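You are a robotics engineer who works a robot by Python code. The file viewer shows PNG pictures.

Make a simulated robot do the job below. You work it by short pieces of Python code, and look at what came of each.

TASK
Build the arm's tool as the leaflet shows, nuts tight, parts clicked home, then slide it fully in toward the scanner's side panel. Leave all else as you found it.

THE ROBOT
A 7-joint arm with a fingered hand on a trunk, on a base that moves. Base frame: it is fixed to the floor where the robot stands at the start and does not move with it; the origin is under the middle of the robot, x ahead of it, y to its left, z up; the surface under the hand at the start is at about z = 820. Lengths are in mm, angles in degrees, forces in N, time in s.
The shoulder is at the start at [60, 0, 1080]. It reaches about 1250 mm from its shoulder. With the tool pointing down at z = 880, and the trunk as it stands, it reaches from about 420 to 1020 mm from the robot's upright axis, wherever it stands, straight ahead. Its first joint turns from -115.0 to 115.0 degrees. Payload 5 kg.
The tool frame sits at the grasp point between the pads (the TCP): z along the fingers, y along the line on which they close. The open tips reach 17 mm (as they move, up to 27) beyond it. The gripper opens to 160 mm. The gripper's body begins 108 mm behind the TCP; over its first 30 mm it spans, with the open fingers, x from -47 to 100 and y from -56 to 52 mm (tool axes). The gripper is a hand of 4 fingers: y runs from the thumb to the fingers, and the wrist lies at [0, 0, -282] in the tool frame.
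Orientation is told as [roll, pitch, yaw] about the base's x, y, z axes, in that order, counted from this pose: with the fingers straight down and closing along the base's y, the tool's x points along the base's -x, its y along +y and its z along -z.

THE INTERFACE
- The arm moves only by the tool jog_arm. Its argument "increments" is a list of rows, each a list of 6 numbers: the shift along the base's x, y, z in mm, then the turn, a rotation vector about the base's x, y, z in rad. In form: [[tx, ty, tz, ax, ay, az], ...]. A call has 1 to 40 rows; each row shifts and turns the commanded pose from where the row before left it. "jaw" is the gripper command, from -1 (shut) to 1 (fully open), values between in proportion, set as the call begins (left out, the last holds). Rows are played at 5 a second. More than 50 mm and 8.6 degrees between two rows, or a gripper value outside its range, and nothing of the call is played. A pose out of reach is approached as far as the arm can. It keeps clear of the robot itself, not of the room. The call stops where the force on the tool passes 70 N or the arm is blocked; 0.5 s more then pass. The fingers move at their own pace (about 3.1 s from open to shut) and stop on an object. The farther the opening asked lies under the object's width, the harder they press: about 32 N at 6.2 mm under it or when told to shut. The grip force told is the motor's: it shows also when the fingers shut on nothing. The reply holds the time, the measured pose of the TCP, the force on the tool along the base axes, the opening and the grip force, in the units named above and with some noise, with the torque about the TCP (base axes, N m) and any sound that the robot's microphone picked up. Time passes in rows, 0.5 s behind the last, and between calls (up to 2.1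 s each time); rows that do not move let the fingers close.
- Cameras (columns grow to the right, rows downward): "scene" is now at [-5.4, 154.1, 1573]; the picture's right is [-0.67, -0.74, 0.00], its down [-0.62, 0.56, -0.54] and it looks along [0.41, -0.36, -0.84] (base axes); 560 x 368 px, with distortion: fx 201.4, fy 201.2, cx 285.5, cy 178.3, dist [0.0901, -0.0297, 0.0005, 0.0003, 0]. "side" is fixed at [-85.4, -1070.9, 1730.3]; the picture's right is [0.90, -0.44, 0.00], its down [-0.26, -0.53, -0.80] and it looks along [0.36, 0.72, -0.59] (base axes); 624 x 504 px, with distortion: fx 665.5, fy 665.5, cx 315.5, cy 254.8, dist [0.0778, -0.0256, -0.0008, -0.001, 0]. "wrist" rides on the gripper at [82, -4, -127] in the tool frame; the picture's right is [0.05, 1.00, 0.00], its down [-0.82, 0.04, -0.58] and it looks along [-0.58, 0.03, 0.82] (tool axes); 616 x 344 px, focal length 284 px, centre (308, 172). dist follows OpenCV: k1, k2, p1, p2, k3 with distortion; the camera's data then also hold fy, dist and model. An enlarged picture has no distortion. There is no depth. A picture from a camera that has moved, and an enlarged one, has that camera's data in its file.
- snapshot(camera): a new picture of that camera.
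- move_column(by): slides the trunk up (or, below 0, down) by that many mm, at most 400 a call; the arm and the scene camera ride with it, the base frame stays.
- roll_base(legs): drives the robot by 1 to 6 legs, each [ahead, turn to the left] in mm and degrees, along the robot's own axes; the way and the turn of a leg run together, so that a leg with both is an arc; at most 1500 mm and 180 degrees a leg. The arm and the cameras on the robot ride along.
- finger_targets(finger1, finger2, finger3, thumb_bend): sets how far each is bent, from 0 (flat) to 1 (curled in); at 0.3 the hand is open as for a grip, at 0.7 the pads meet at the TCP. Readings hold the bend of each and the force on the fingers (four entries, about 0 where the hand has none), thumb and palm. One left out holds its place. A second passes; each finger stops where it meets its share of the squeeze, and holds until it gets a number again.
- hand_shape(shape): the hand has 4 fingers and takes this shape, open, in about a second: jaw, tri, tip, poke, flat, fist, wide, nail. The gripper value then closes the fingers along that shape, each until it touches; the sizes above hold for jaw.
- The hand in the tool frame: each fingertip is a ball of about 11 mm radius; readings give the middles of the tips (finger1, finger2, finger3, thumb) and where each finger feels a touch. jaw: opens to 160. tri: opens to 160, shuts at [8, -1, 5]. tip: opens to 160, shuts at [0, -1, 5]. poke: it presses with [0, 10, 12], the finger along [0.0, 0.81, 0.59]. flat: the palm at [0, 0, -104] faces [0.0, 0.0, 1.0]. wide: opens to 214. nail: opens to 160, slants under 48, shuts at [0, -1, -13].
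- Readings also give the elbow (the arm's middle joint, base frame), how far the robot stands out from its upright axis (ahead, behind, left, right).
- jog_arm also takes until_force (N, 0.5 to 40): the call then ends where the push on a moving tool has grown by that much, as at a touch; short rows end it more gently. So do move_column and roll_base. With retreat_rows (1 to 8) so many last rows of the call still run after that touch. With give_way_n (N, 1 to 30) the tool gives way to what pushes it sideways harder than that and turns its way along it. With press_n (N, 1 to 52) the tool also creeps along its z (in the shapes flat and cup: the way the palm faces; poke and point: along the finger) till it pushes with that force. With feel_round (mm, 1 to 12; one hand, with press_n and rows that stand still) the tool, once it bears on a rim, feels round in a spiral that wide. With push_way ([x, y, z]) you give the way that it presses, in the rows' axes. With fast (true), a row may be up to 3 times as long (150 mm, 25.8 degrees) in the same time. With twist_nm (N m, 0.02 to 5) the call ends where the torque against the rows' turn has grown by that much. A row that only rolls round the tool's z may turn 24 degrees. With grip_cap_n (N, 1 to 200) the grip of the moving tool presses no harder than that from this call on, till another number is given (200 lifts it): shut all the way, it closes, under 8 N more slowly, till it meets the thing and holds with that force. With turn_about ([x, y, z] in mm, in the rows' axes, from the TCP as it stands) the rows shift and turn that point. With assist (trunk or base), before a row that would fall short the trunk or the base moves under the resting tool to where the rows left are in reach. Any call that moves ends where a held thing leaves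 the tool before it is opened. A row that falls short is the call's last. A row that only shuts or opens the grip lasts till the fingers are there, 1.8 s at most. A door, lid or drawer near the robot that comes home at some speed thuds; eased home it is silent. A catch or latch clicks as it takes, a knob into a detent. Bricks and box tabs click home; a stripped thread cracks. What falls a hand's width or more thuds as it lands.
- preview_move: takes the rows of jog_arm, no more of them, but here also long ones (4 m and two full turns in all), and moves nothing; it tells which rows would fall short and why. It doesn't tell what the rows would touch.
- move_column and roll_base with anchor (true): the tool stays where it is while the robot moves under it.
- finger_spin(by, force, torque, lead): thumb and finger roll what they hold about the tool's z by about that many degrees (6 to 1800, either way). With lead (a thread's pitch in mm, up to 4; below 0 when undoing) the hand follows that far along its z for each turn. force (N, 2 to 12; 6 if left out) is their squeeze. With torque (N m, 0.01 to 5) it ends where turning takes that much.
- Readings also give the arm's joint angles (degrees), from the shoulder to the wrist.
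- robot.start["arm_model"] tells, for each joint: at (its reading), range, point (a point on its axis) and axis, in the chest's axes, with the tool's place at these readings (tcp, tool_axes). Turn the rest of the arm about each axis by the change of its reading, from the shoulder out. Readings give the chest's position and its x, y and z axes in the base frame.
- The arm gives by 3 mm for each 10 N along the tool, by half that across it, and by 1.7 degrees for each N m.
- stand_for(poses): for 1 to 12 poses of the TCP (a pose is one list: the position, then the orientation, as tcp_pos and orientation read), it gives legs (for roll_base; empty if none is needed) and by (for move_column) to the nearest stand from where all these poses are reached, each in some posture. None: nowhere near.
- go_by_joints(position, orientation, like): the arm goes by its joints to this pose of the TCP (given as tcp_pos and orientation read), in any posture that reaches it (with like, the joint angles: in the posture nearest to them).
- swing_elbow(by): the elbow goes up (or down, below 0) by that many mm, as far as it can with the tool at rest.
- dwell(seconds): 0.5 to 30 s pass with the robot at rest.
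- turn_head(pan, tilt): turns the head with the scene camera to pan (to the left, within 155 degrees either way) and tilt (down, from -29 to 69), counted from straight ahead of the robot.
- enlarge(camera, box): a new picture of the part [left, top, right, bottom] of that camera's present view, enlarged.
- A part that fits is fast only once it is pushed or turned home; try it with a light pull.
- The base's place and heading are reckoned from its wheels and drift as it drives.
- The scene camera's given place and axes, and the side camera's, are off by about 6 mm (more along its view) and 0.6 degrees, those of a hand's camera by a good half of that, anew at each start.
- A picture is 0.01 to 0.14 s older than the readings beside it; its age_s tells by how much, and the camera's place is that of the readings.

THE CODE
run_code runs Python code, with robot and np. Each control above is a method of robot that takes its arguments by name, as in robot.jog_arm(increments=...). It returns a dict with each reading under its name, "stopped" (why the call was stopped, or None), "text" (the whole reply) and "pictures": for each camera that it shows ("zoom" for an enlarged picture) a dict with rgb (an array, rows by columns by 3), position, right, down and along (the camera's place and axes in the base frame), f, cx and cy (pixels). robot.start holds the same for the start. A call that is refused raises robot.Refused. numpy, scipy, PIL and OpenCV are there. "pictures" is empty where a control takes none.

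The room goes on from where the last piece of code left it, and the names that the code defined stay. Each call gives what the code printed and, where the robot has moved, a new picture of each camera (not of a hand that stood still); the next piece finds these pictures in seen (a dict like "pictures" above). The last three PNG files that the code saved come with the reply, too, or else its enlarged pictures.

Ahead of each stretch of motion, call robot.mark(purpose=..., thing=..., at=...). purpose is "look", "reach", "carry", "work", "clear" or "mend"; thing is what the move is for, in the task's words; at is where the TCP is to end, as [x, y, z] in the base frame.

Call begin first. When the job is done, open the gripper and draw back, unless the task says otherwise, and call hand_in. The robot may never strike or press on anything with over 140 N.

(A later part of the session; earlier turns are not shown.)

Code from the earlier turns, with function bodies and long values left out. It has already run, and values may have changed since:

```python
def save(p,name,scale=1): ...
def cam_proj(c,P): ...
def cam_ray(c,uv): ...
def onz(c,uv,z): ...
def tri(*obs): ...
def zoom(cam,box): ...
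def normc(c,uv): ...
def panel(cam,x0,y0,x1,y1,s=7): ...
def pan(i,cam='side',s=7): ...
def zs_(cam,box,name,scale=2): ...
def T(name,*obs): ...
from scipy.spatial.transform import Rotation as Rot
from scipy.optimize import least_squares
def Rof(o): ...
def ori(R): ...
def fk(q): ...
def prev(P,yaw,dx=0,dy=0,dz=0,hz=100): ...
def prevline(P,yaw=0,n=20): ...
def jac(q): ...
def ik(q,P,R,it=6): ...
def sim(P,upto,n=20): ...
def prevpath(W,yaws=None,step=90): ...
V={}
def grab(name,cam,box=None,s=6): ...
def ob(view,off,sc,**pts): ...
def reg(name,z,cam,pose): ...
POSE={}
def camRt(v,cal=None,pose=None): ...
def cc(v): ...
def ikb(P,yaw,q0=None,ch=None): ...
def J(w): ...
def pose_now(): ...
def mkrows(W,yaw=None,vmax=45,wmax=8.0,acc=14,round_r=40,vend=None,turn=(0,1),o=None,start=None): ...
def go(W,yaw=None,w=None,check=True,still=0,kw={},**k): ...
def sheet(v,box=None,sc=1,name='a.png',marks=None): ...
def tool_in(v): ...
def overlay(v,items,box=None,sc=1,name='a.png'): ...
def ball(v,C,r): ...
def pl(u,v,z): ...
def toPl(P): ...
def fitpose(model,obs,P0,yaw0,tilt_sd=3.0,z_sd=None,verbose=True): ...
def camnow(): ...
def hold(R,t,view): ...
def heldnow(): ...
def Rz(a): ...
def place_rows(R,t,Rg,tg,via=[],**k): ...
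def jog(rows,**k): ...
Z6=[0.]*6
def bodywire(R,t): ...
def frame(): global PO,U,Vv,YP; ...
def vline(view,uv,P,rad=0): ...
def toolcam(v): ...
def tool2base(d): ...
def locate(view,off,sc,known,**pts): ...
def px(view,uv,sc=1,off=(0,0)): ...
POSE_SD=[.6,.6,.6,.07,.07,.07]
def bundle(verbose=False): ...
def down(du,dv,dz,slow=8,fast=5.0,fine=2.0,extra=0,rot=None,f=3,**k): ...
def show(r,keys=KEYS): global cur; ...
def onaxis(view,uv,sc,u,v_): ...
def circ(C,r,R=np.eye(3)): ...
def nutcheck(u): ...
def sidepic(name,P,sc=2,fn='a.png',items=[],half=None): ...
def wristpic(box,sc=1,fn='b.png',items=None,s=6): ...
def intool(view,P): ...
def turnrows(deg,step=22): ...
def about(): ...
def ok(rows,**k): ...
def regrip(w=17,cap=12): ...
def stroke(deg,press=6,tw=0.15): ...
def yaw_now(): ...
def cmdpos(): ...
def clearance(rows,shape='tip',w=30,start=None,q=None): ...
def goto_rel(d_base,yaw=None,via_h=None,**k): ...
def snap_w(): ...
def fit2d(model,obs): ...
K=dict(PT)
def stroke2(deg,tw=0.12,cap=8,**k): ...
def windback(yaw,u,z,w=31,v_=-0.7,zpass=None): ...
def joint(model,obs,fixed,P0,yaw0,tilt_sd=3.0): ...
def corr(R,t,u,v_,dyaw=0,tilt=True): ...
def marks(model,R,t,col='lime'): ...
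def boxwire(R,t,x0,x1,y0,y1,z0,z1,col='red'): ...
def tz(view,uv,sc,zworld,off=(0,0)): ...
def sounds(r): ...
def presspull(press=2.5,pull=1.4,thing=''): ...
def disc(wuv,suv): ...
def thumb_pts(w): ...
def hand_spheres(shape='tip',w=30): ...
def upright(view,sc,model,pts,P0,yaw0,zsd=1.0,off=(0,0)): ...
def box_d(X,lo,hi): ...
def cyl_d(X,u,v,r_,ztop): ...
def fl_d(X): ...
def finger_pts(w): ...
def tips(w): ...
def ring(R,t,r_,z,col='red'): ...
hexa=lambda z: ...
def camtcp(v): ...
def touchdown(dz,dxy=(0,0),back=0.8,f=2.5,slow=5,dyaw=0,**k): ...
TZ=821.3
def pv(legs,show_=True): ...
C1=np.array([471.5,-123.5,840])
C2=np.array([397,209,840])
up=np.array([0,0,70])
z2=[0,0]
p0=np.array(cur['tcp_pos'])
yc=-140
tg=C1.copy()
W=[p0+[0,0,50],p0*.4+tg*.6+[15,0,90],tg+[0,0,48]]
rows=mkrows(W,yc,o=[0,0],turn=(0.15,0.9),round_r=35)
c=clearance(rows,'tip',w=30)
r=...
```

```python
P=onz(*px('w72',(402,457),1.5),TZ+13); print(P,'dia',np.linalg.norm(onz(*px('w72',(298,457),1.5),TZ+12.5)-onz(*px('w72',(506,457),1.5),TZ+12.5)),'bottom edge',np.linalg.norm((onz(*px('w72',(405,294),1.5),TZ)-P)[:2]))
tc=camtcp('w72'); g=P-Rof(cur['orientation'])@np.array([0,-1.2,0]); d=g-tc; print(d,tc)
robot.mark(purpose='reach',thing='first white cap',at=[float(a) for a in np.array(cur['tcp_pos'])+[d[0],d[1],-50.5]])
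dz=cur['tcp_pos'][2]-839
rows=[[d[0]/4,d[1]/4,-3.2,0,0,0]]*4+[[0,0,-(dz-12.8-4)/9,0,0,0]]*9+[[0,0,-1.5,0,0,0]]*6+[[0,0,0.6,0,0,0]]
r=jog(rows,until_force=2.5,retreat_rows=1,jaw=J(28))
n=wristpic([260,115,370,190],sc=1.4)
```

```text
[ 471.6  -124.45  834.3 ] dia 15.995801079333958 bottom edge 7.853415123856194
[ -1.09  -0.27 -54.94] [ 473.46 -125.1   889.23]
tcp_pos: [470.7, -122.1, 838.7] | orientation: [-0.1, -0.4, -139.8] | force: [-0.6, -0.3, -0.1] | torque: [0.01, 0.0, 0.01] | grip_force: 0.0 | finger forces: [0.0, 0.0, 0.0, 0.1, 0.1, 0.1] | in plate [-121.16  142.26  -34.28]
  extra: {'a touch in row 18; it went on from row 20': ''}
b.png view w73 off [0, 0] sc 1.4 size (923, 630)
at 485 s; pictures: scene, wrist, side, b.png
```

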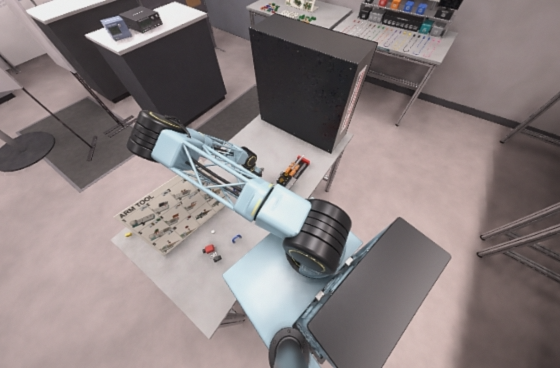

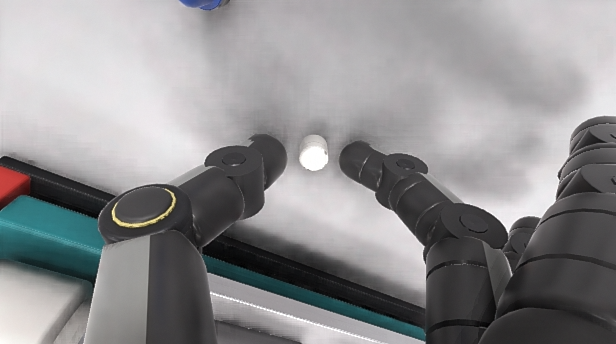

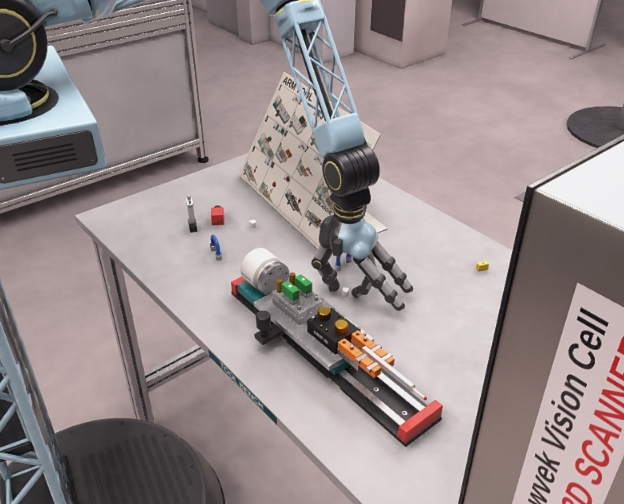

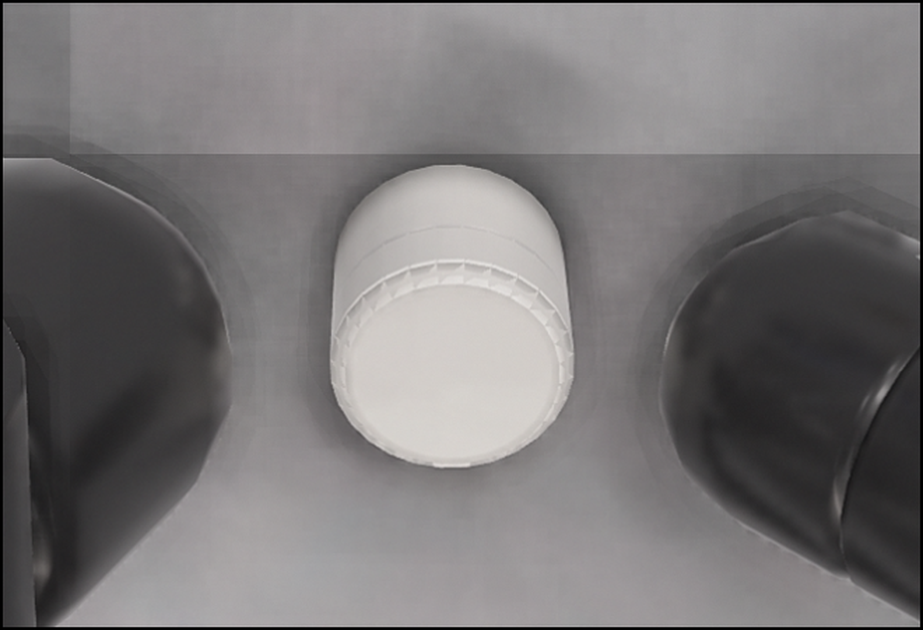

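```python
q=tz('w73',(452,371),1.4,TZ+13); print(q)
sh=Rof(cur['orientation'])@np.array([q[0],q[1]+1.0,0]); sh[2]=0
robot.mark(purpose='reach',thing='first white cap',at=[float(a) for a in np.array(cur['tcp_pos'])+sh])
r=jog([[*sh,0,0,0],Z6,Z6,Z6],jaw=-1,grip_cap_n=15); print(r['fingertips'],r['gripper_width'])
r=show(robot.finger_targets(finger1=0,finger3=0))
yp=YP-90; tp=pl(70.2+1.2,16.8,29.7+17.6); p0=np.array(cur['tcp_pos'])
W=[p0+[0,0,60],p0*.5+tp*.5+[25,0,85],tp+[0,0,50],tp+[0,0,14]]
if r['finger forces'][1]>6:
    robot.mark(purpose='carry',thing='first white cap',at=[float(x) for x in tp])
    r=go(W,yp,o=[0,0],turn=(0.15,0.8),round_r=30,vmax=38); print(cur['joint angles'])
    n=wristpic([245,95,385,215],sc=1.3)
    sidepic('s12',pl(70,10,42),sc=3.5,half=(160,120))
```

```text
[-0.36  0.21  5.07]
tcp_pos: [471.7, -123.9, 839.9] | orientation: [-0.1, -0.4, -139.8] | force: [0.0, 0.5, 0.0] | torque: [0.01, 0.02, -0.02] | grip_force: 15.2 | finger forces: [0.1, 12.8, 0.0, 0.1, 12.5, 0.0] | in plate [-119.18  142.83  -33.08]
  extra: {'mean force': [-0.28, 0.07, 0.23], 'touch': [None, [-1.0, 6.7, 5.6], None, [-0.6, -9.0, 6.7]]}
[[30.0, 118.3, -9.1], [0.4, 14.5, 5.8], [-30.1, 120.0, -10.1], [-0.5, -17.9, 3.9]] 12.4
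tcp_pos: [471.6, -123.9, 839.9] | orientation: [-0.1, -0.4, -139.8] | force: [-0.1, 0.3, -0.7] | torque: [-0.01, -0.02, -0.01] | grip_force: 13.2 | finger forces: [0.0, 13.5, 0.1, 0.0, 12.9, 0.0] | in plate [-119.2   142.73  -33.08]
  extra: {'mean force': [0.12, 0.0, 0.19], 'touch': [None, [0.1, 7.1, 5.0], None, [0.2, -10.1, 6.0]]}
tcp_pos: [393.5, -338.7, 935.1] | orientation: [0.2, 0.2, -167.3] | force: [-0.7, 0.1, 0.0] | torque: [-0.04, -0.01, 0.03] | grip_force: 12.7 | finger forces: [0.0, 13.1, 0.0, 0.1, 12.6, 0.0] | in plate [72.45 18.2  62.12]
  extra: {'touch': [None, [-0.3, 6.8, 5.4], None, [-0.5, -8.8, 6.4]]}
[-3.4, 72.2, -48.5, 112.7, -92.6, -45.3, 155.7]
b.png view w74 off [0, 0] sc 1.3 size (1092, 936)
a.png view s12 off [107, 142] sc 3.5 size (1120, 840)
at 490 s; pictures: scene, wrist, side, b.png, a.png
```

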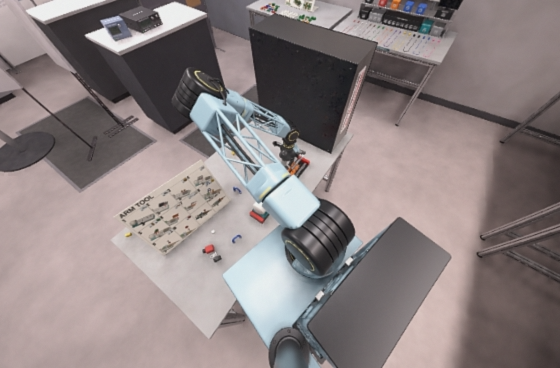

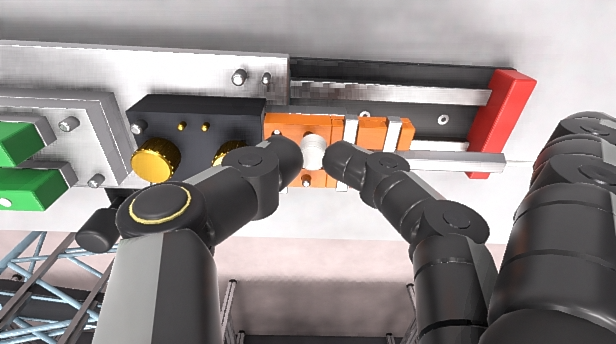

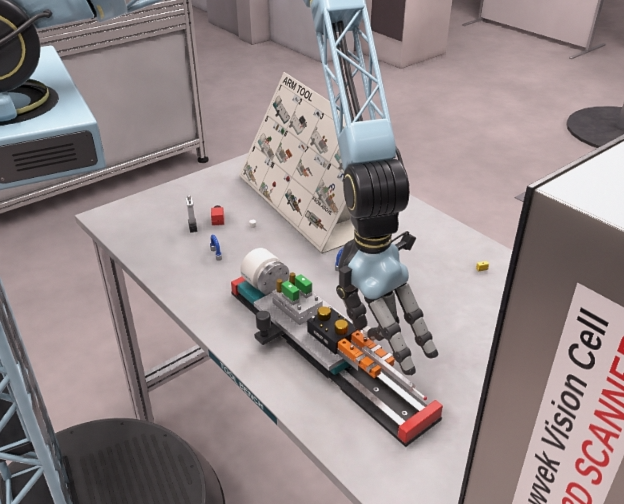

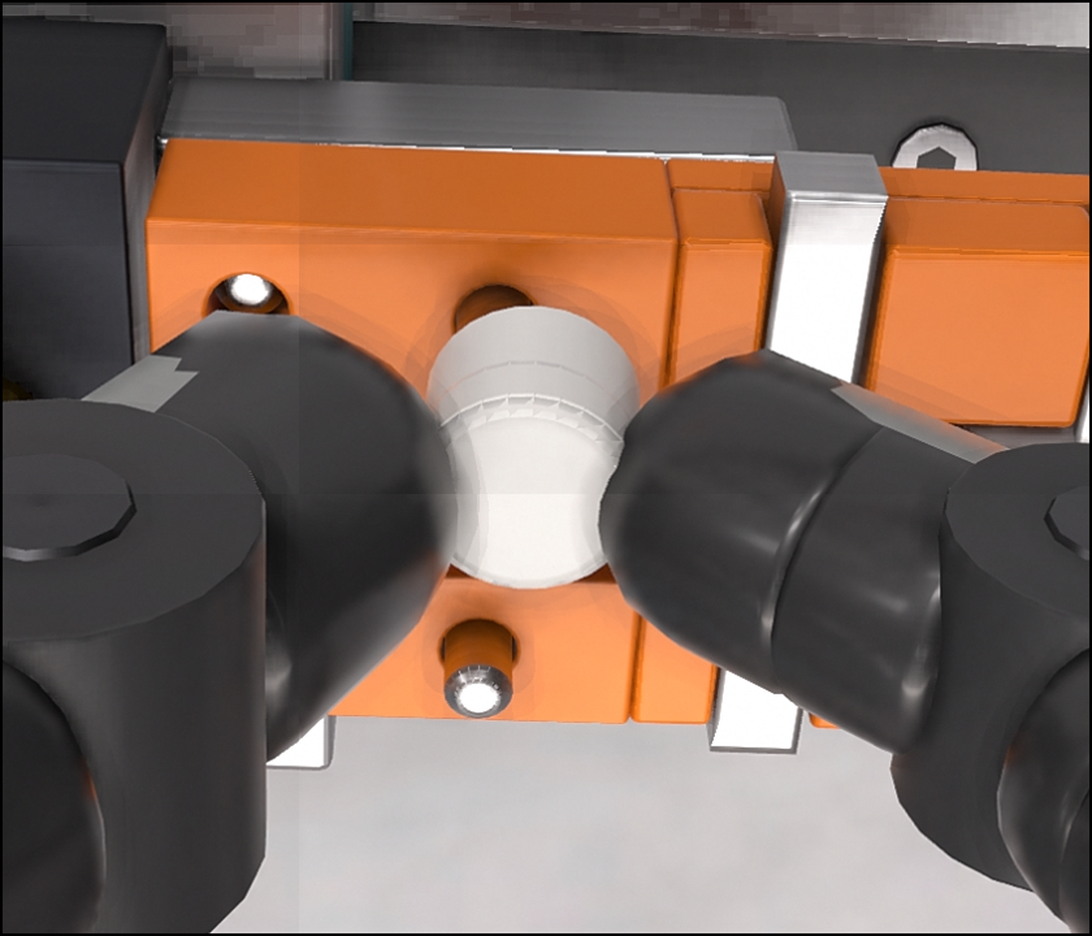

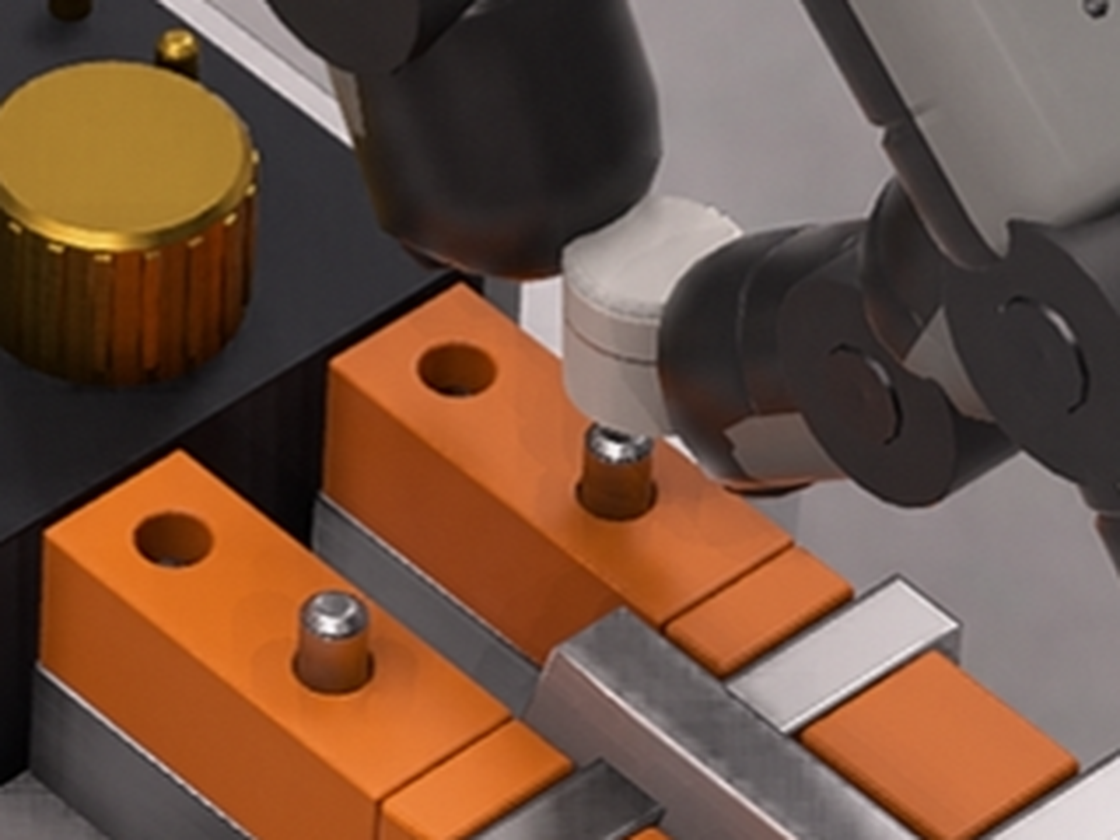

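```python
TH=np.linspace(0,2*np.pi,181)
def circ_d(c,R,t,r_,z,uv,x0=0,y0=0):
    C=np.c_[x0+r_*np.cos(TH),y0+r_*np.sin(TH),0*TH+z]@R.T+t; q=cam_proj(c,C); out=[]
    for p in uv:
        a,b=q[:-1],q[1:]; s=np.clip(((p-a)*(b-a)).sum(1)/((b-a)**2).sum(1),0,1); f=a+s[:,None]*(b-a); i=np.argmin(((f-p)**2).sum(1))
        n_=np.array([(b-a)[i,1],-(b-a)[i,0]]); out.append((p-f[i])@n_/np.linalg.norm(n_))
    return np.array(out)
def jointc(circs,fixed,P0,yaw0=0,tilt_sd=6.0,model=None,obs=[],yaw_sd=30):
    """circs: (view,off,sc,[(r,z,[uv..][,x0,y0])..]); object pose and wrist camera error together"""
    pose=[V[o[0]]['pose'] for o in circs+fixed if V[o[0]]['cam']=='wrist'][0]
    def prep(L,D): return [(V[v],np.array([D[k] for k in d],float),np.array([(off[0]+p[0]/sc,off[1]+p[1]/sc) for p in d.values()]),list(d)) for v,off,sc,d in L]
    A,Fx=prep(obs,model),prep(fixed,K)
    def cam(v,x):
        R,t=camRt(v,None,x[6:] if v['cam']=='wrist' else None); return dict(position=t,right=R[:,0],down=R[:,1],along=R[:,2],f=v['f'],cx=v['cx'],cy=v['cy'])
    def RT(x): return Rot.from_euler('zxy',[x[5],x[3],x[4]],degrees=True).as_matrix(),x[:3]
    def errs(x):
        R,t=RT(x); E=[(v,k,e) for v,M,uv,ks in A for k,e in zip(ks,cam_proj(cam(v,x),M@R.T+t)-uv)]+[(v,k,e) for v,M,uv,ks in Fx for k,e in zip(ks,cam_proj(cam(v,x),M)-uv)]
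        for v,off,sc,L in circs:
            c=cam(V[v],x)
            for l in L: E.append((V[v],'r%gz%g%s'%(l[0],l[1],l[3:]),circ_d(c,R,t,l[0],l[1],np.array(l[2])/sc+off,*l[3:])))
        return E
    def res(x): return np.concatenate([e/(1.8 if v['cam']=='wrist' else 0.7) for v,_,e in errs(x)]+[x[3:5]/tilt_sd,[(x[5]-yaw0)/yaw_sd],x[6:]/POSE_SD])
    s=least_squares(res,np.r_[P0,0,0,yaw0,np.zeros(6)],loss='soft_l1',f_scale=2.5,x_scale=1.0,diff_step=None); POSE[pose]=s.x[6:]; R,t=RT(s.x)
    sd=np.sqrt(np.diag(np.linalg.inv(s.jac.T@s.jac)))
    print('in plate',toPl(t),'dyaw %.2f'%((s.x[5]-YP+180)%360-180),'tilt',s.x[3:5],'sd',sd[:6],'cam',s.x[6:9])
    print(' res',{v['name']+':'+k:e.round(1).tolist() for v,k,e in errs(s.x) if np.abs(e).max()>(3 if v['cam']=='wrist' else 1.2)})
    return R,t
# heights of the cap's rings from the picture on the table
c0=onz(*px('w73',(452,371),1.4),TZ+13)
for y in (165,225,260):
    o,d=cam_ray(*px('w73',(450,y),1.4)); ss=np.linspace(100,200,2001); Pp=o+ss[:,None]*d; rr=np.linalg.norm((Pp-c0)[:,:2],axis=1); i=np.argmax(rr<8); print(y,Pp[i,2]-TZ)
print([np.linalg.norm((onz(*px('w73',uv,1.4),TZ+13)-c0)[:2]).round(2) for uv in ((450,284),(452,466),(349,372),(556,372))])
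K['oFhole']=K['oFh2']
circs=[('w74',(0,0),1.3,[(8,0,[(534,306),(470,325),(600,330)]),(8,8,[(528,361),(470,379),(590,382)]),(8,12,[(526,394),(470,408),(590,412)]),(7.2,13,[(528,588),(480,576),(580,577)])]),
       ('s12',(107,142),3.5,[(8,0,[(590,421),(620,432),(660,436),(564,385)]),(8,8,[(600,354),(650,364)]),(8,12,[(564,265)]),(7.2,13,[(670,196),(720,208)])])]
fixed=[('w74',(0,0),1.3,dict(q_sN=(477,697),q_dF=(249,289),oFtRF=(147,220),oFjF=(677,240),q_cFF=(122,165),oNjN=(630,722)))]
R,t=jointc(circs,fixed,pl(72,17,44),YP)
it=[ring(R,t,8,0),ring(R,t,8,8),ring(R,t,8,12)]+[(np.array([K[k]]),'cyan') for k in ('q_sN','q_sF','q_dF')]
overlay('w74',it,box=[200,150,640,620],sc=2,name='b.png'); overlay('s12',it,box=[220,180,360,310],sc=6,name='a.png')
```

```text
165 -0.33305827507183494
225 7.8412007699030255
260 12.339390867547309
[np.float64(6.62), np.float64(7.62), np.float64(6.73), np.float64(6.8)]
in plate [72.74 18.08 44.94] dyaw 2.89 tilt [-1.73 -1.83] sd [ 0.15  0.23  0.03  1.19  0.74 23.1 ] cam [ 0.08  0.99 -0.06]
 res {'w74:oFtRF': [-4.5, -1.4], 'w74:r8z8()': [-3.4, -0.5, 0.9], 'w74:r7.2z13()': [-3.1, -1.8, -2.8], 's12:r8z0()': [-1.3, -0.7, -0.3, -0.1], 's12:r7.2z13()': [-1.0, -2.3]}
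b.png view w74 off [200, 150] sc 2 size (880, 940)
a.png view s12 off [220, 180] sc 6 size (840, 780)
at 490 s; pictures: b.png, a.png
```

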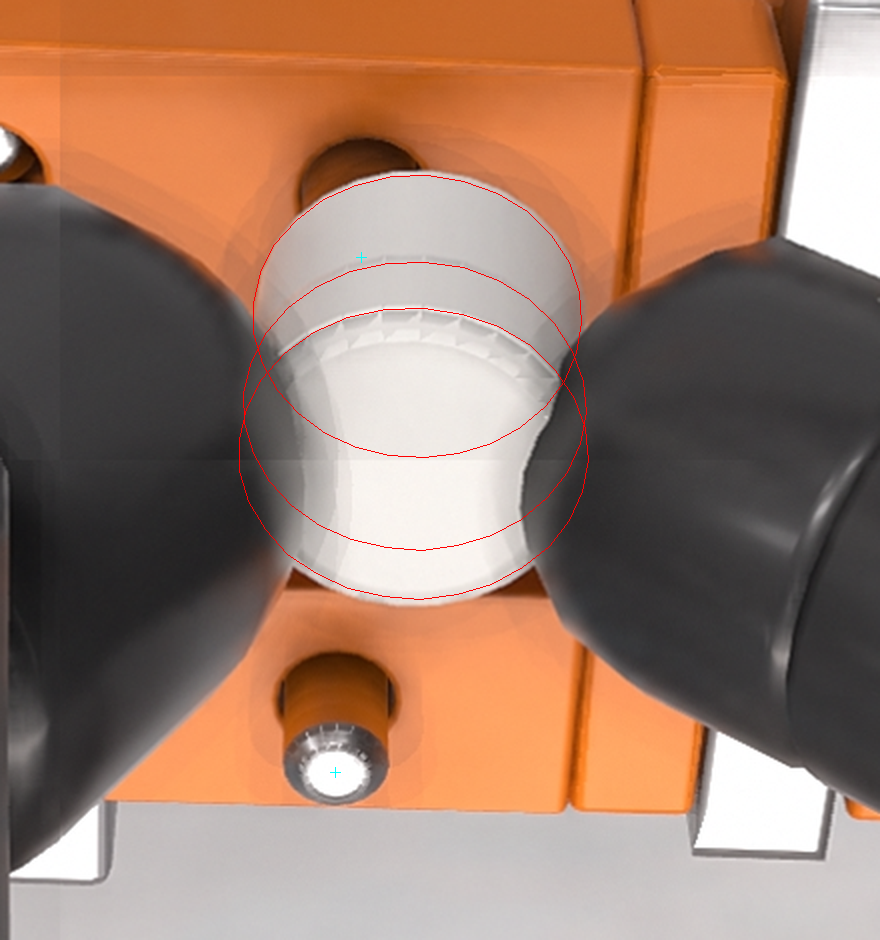

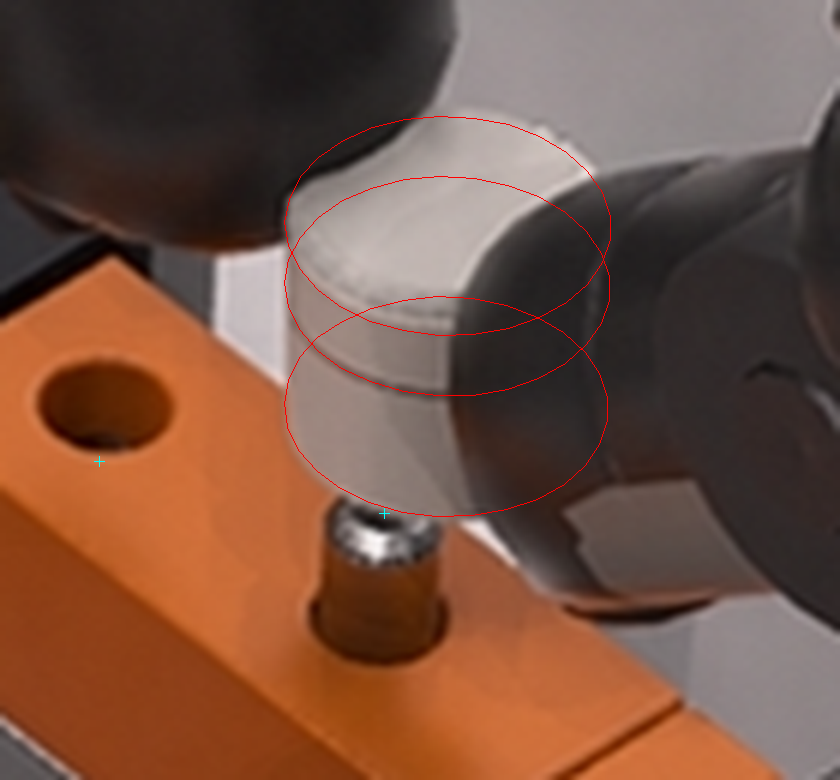

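```python
du,dv,rv,ab=corr(R,t,70.2,16.8,dyaw=2.89); rv=rv*0.7; c=du*U+dv*Vv; print(du,dv,rv)
rows=[[c[0]/3,c[1]/3,-1.5,*(rv/3)]]*3+[[0,0,-1.4,0,0,0]]*10
r=jog(rows,until_force=9,turn_about=ab); print(sounds(r))
n=wristpic([245,95,385,215],sc=1.0)
sidepic('s12',pl(70,10,42),sc=3.5,half=(160,120))
```

```text
-2.53843064292829 -1.280030233219236 [0.02 0.02 0.  ]
tcp_pos: [390.1, -336.8, 920.9] | orientation: [-1.4, -0.6, -167.4] | force: [0.9, -0.5, 2.4] | torque: [0.01, -0.01, 0.0] | grip_force: 14.1 | finger forces: [0.1, 14.2, 0.0, 0.0, 13.7, 0.0] | in plate [69.84 15.32 47.92]
STOPPED: stopped in row 13: the force on the tool changed by as much as was asked; the commanded po
  extra: {'touch': [None, [0.6, 7.6, 5.9], None, [-0.2, -8.2, 6.5]], 'heard': 'snap'}
['heard: snap']
b.png view w75 off [0, 0] sc 1.0 size (840, 720)
a.png view s12 off [107, 142] sc 3.5 size (1120, 840)
at 493 s; pictures: scene, wrist, side, b.png, a.png
```

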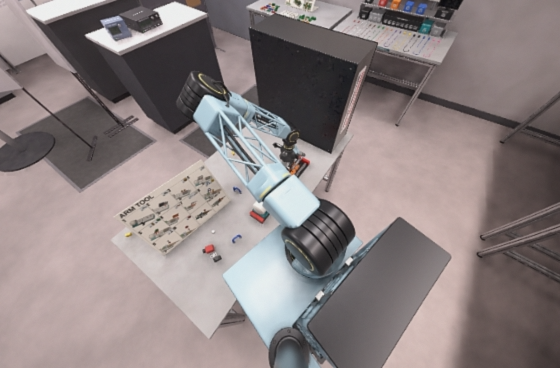

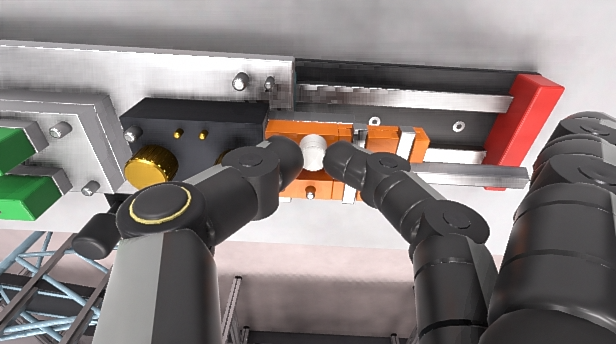

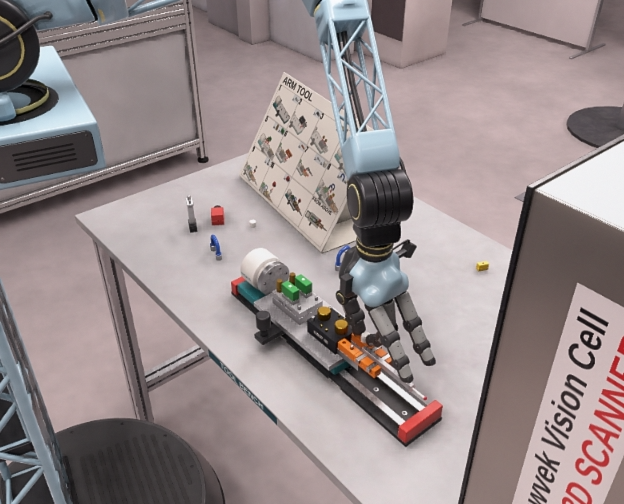

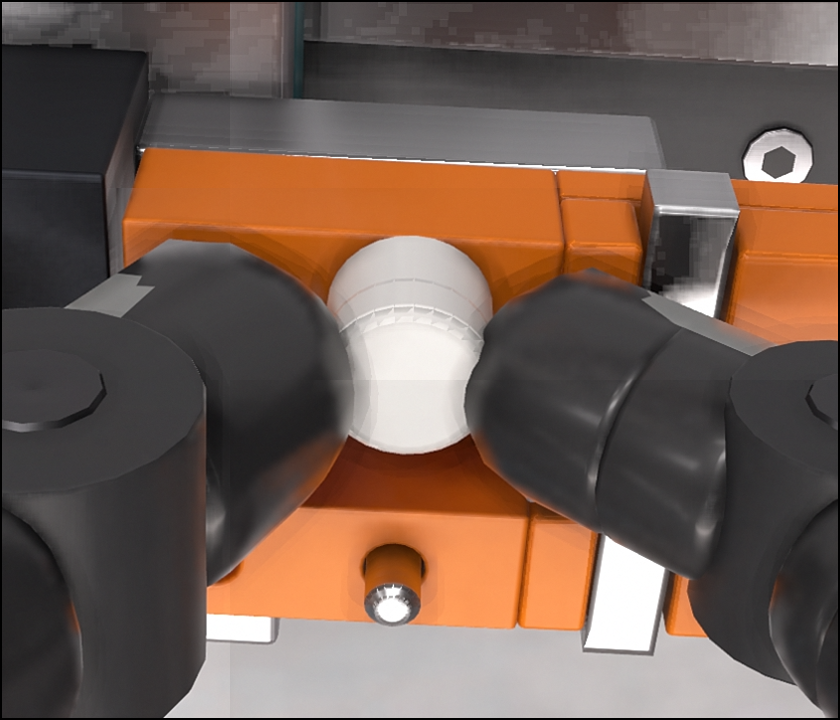

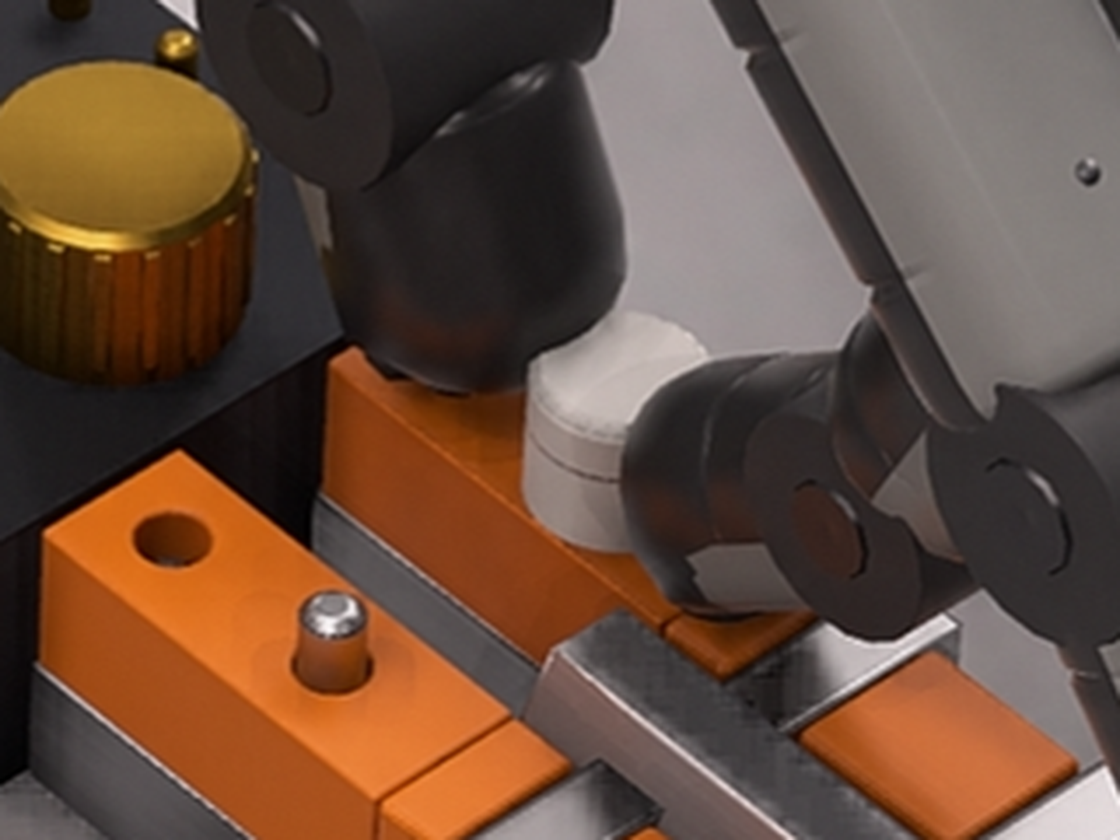

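```python
robot.mark(purpose='work',thing='first white cap',at=[float(x) for x in cur['tcp_pos']])
r=jog([[0,0,1.3,0,0,0],[0,0,1.2,0,0,0],Z6,Z6,Z6]); print(sounds(r))
p0=np.array(cur['tcp_pos']); yc=-20; tg=np.array([397,209,839.5]); W=[p0+[0,0,60],[400,-100,1000],tg+[-8,-30,110],tg+[0,0,40]]
rows=mkrows(W,yc,o=[0,0],turn=(0.1,0.8),round_r=40); c=clearance(rows,'tip',w=28)
if r['mean force'][2]<-0.8 and c>15:
    robot.mark(purpose='clear',thing='first white cap',at=[float(x) for x in p0])
    jog([Z6],jaw=J(28))
    robot.mark(purpose='reach',thing='second white cap',at=[float(x) for x in tg])
    go(W,yc,o=[0,0],turn=(0.1,0.8),round_r=40); print(cur['joint angles'],yaw_now())
    n=wristpic([265,80,365,160],sc=1.5)
    sidepic('s12',pl(70,10,42),sc=3.5,half=(160,120))
```

```text
tcp_pos: [391.2, -337.4, 922.0] | orientation: [-1.4, -0.6, -167.4] | force: [1.0, -0.4, -3.5] | torque: [0.0, -0.02, 0.03] | grip_force: 11.6 | finger forces: [0.0, 12.6, 0.0, 0.0, 10.8, 0.1] | in plate [70.67 16.25 49.02]
  extra: {'mean force': [0.51, -0.45, -3.55], 'touch': [None, [0.2, 7.5, 6.0], None, [0.2, -7.3, 7.0]]}
[]
clear {('hand', 'leaflet'): (24, 25), ('hand', 'gusset'): (103, 18), ('hand', 'flange'): (55, 16)} q end [-48.  66. -26. 118. -88. -23.  54.]
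tcp_pos: [390.7, -336.9, 923.0] | orientation: [-1.4, -0.6, -167.4] | force: [0.2, -1.2, 0.5] | torque: [0.0, 0.03, -0.01] | grip_force: 0.1 | finger forces: [0.0, 0.0, 0.1, 0.1, 0.0, 0.0] | in plate [70.07 15.88 50.02]
  extra: {'mean force': [0.03, -0.06, -1.05]}
tcp_pos: [397.5, 206.6, 879.8] | orientation: [0.3, -0.1, -20.0] | force: [-0.1, 0.4, 1.3] | torque: [0.02, -0.02, -0.03] | grip_force: 0.1 | finger forces: [0.1, 0.1, 0.1, 0.0, 0.0, 0.0] | in plate [-457.9   145.07    6.82]
[-47.7, 65.5, -25.9, 117.9, -86.8, -23.4, 52.8] -20.0
b.png view w76 off [0, 0] sc 1.5 size (900, 720)
a.png view s12 off [107, 142] sc 3.5 size (1120, 840)
at 501 s; pictures: scene, wrist, side, b.png, a.png
```

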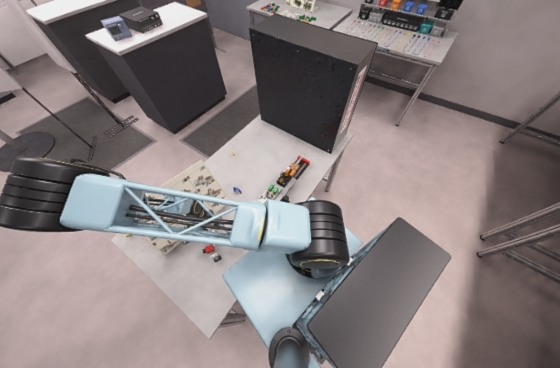

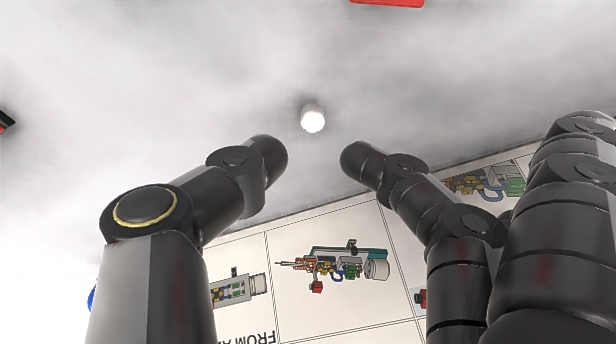

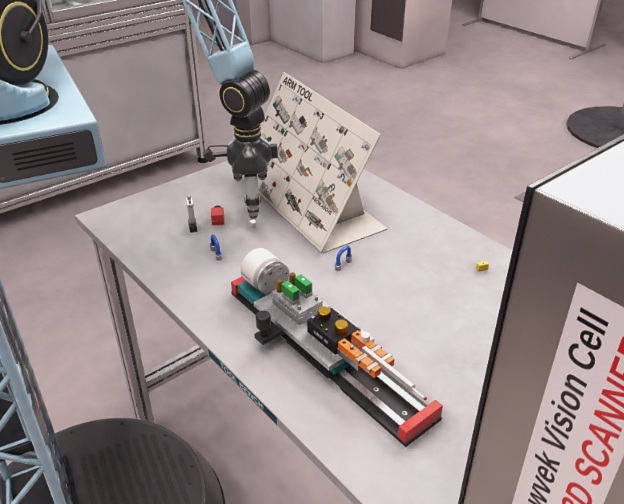

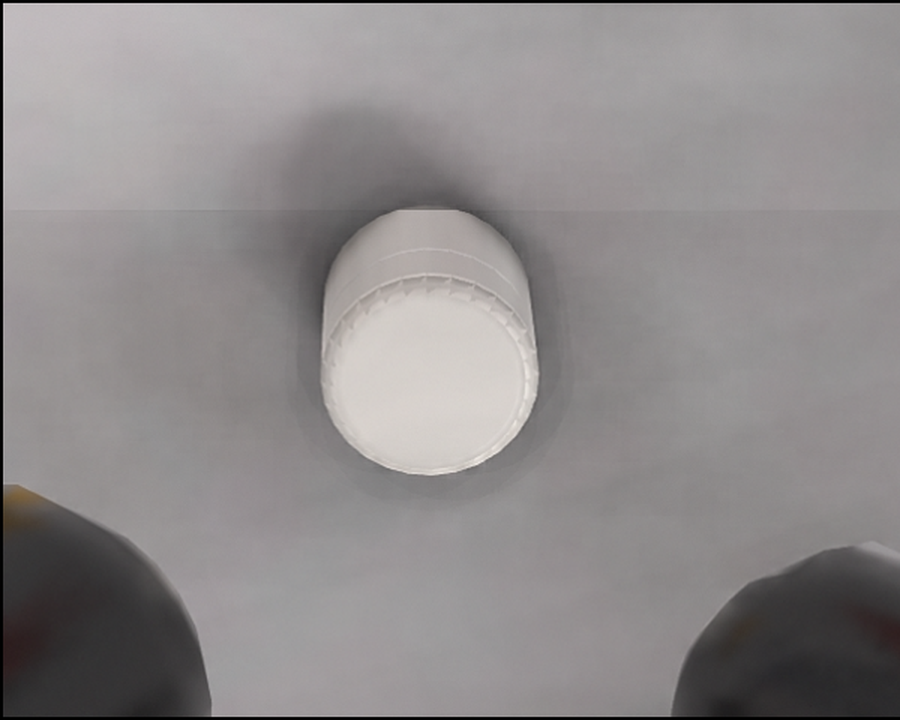

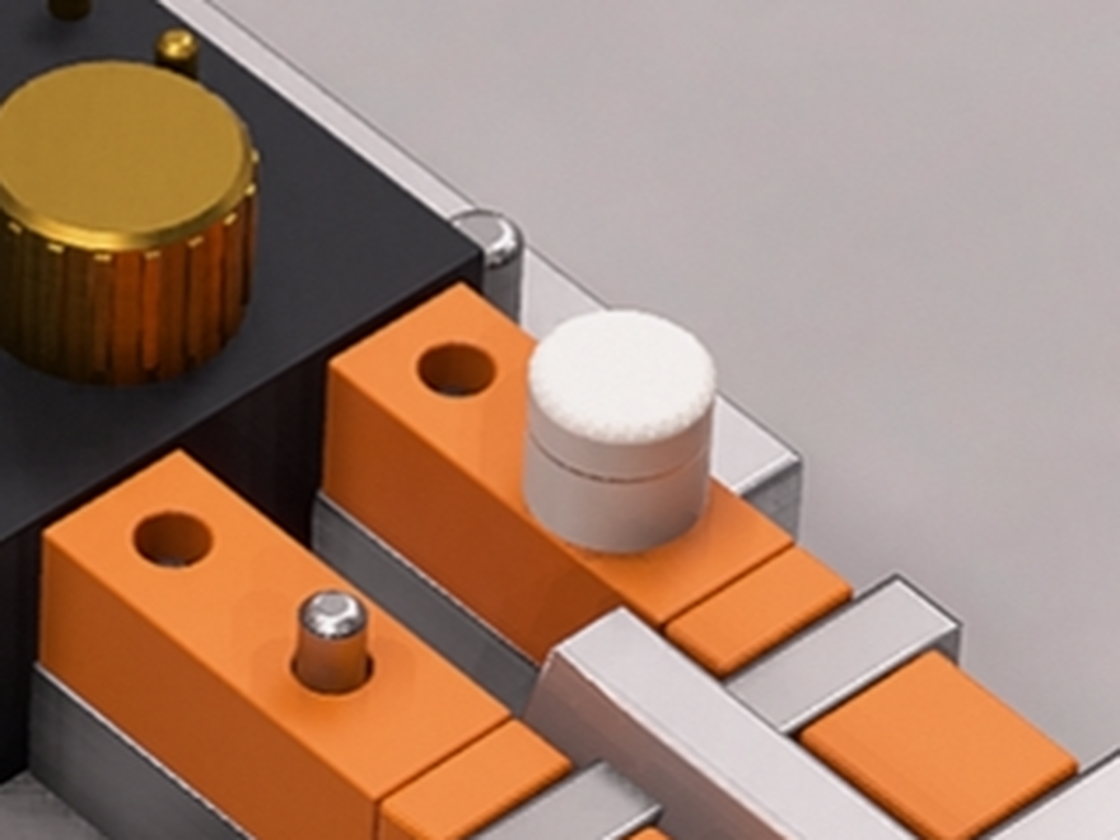

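```python
P=onz(*px('w76',(429,380),1.5),TZ+13); tc=camtcp('w76'); g=P-Rof(cur['orientation'])@np.array([0,-1.0,0]); d=g-tc; print(P,d,tc)
r=touchdown(cur['tcp_pos'][2]-839,d[:2],back=0.6)
n=wristpic([260,115,370,190],sc=1.4)
n=wristpic([200,190,440,344],sc=0.85,fn='a.png')
```

```text
[394.71 208.26 834.3 ] [ -1.66   1.63 -45.13] [396.71 207.58 879.43]
tcp_pos: [396.2, 211.0, 839.5] | orientation: [0.3, -0.1, -20.0] | force: [0.7, -0.1, 0.5] | torque: [-0.02, 0.03, 0.02] | grip_force: 0.1 | finger forces: [0.0, 0.0, 0.0, 0.0, 0.9, 0.0] | in plate [-462.48  144.79  -33.48]
  extra: {'touch': [None, None, None, [4.7, -30.2, 19.1]], 'a touch in row 13; it went on from row 15': ''}
b.png view w77 off [0, 0] sc 1.4 size (923, 630)
a.png view w78 off [0, 0] sc 0.85 size (1224, 785)
at 505 s; pictures: scene, wrist, side, b.png, a.png
```

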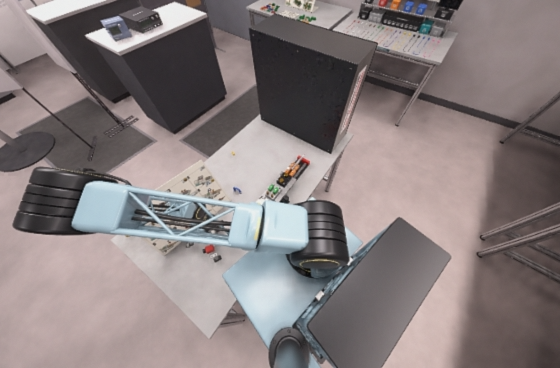

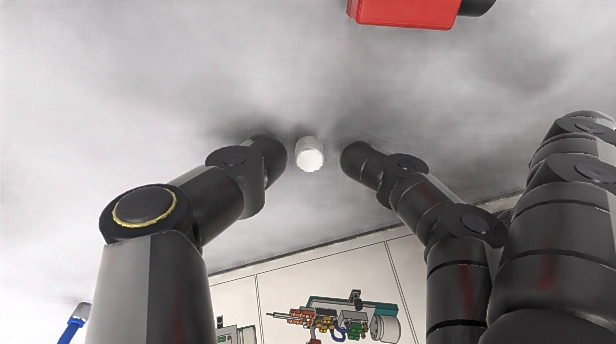

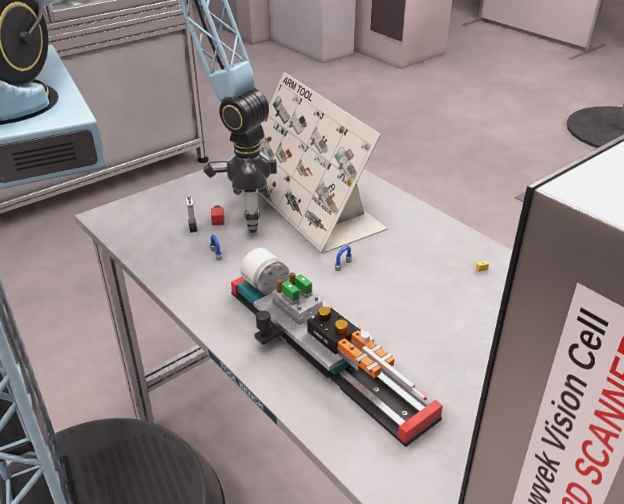

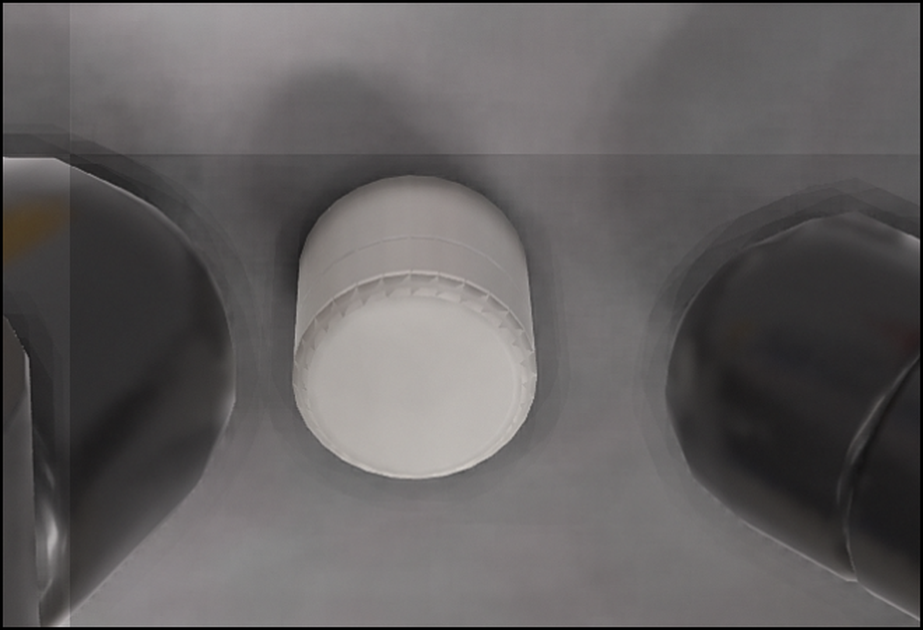

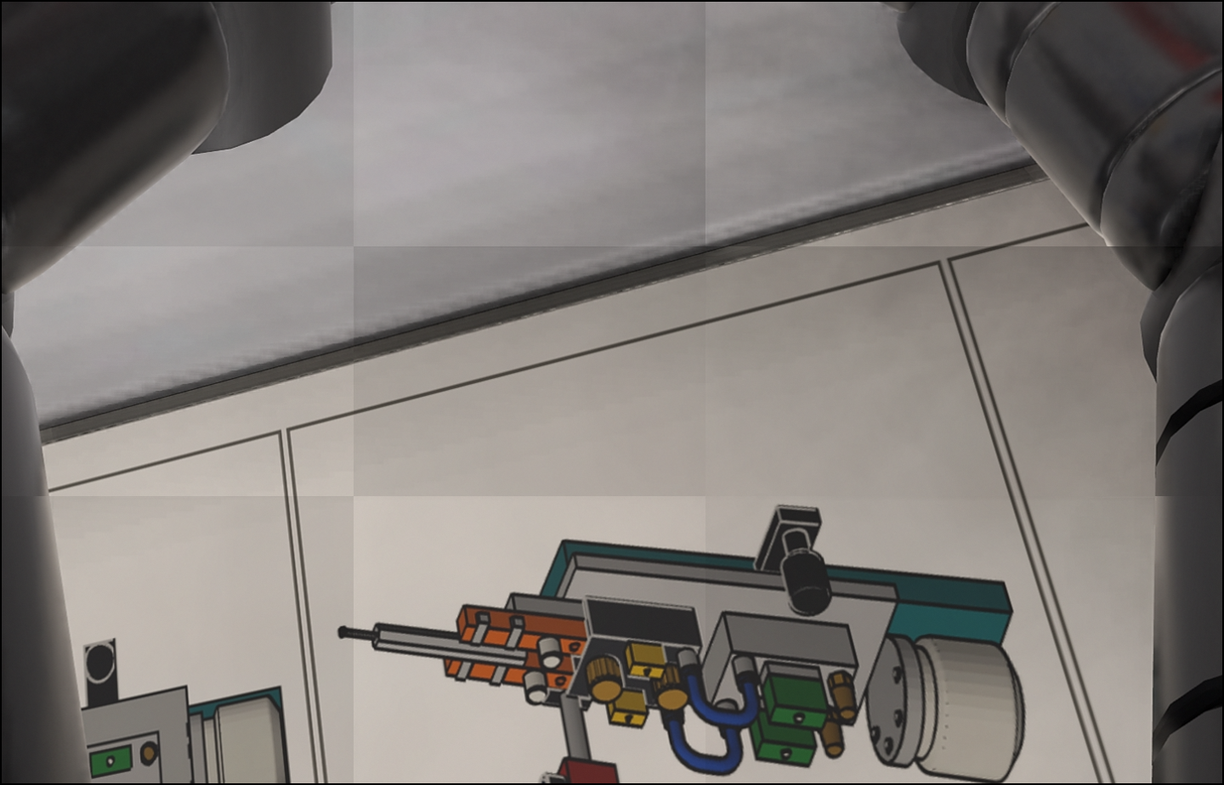

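```python
q=tz('w77',(415,382),1.4,TZ+13); print(q)
sh=Rof(cur['orientation'])@np.array([q[0],q[1]+0.6,0]); sh[2]=0.3
r=jog([[*sh,0,0,0],Z6,Z6,Z6],jaw=-1,grip_cap_n=15); print(r['fingertips'],r['gripper_width'])
r=show(robot.finger_targets(finger1=0,finger3=0))
yp=-25; tp=pl(70.3,-16.1,29.7+17.4)+Rof([0,0,yp])@np.array([0,0.6,0]); p0=np.array(cur['tcp_pos'])
W=[p0+[-5,-10,90],[375,-100,1010],tp+[0,0,60],tp+[0,0,15]]
rows=mkrows(W,yp,o=[0,0],turn=(0.15,0.8),round_r=40); c=clearance(rows,'tip',w=14)
if r['finger forces'][1]>6 and c>8:
    robot.mark(purpose='carry',thing='second white cap',at=[float(x) for x in tp])
    r=go(W,yp,o=[0,0],turn=(0.15,0.8),round_r=40); print(cur['joint angles'])
    n=wristpic([245,85,385,205],sc=1.3)
    sidepic('s12',pl(70,-10,42),sc=3.5,half=(160,120))
```

```text
[-1.34 -2.14  5.06]
tcp_pos: [395.8, 209.3, 839.3] | orientation: [0.3, -0.1, -20.0] | force: [0.3, 0.0, 0.3] | torque: [0.0, -0.01, 0.02] | grip_force: 15.3 | finger forces: [0.0, 11.4, 0.0, 0.1, 11.2, 0.1] | in plate [-460.91  144.02  -33.68]
  extra: {'mean force': [0.27, 0.0, 0.39], 'touch': [None, [-0.5, 7.9, 6.6], None, [-0.2, -7.6, 6.8]]}
[[29.8, 113.5, -5.9], [0.0, 15.6, 5.3], [-30.5, 114.1, -6.4], [0.3, -17.7, 4.1]] 11.6
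tcp_pos: [395.8, 209.3, 839.4] | orientation: [0.3, -0.1, -20.0] | force: [0.5, 0.4, 0.5] | torque: [-0.02, 0.01, -0.01] | grip_force: 12.7 | finger forces: [0.0, 13.0, 0.1, 0.1, 12.5, 0.0] | in plate [-460.91  144.02  -33.58]
  extra: {'mean force': [-0.01, -0.32, 0.2], 'touch': [None, [0.4, 7.5, 6.6], None, [0.0, -7.7, 7.1]]}
clear {('hand', 'leaflet'): (11, 0), ('hand', 'flange'): (55, 7)} q end [  1.  69. -44. 116. -93. -41.   8.]
tcp_pos: [360.7, -339.0, 967.2] | orientation: [-0.3, 0.1, -24.7] | force: [-0.2, -0.4, 0.1] | torque: [0.0, -0.03, -0.03] | grip_force: 0.0 | finger forces: [0.0, 0.0, 0.1, 0.0, 0.0, 0.0] | in plate [ 65.35 -13.82  94.22]
STOPPED: stopped in row 18: the held thing left the tool; the commanded pose is now the measured on
[-0.3, 65.0, -46.2, 117.6, -97.6, -41.0, 11.1]
b.png view w79 off [0, 0] sc 1.3 size (1092, 936)
a.png view s12 off [112, 142] sc 3.5 size (1120, 840)
at 511 s; pictures: scene, wrist, side, b.png, a.png
```

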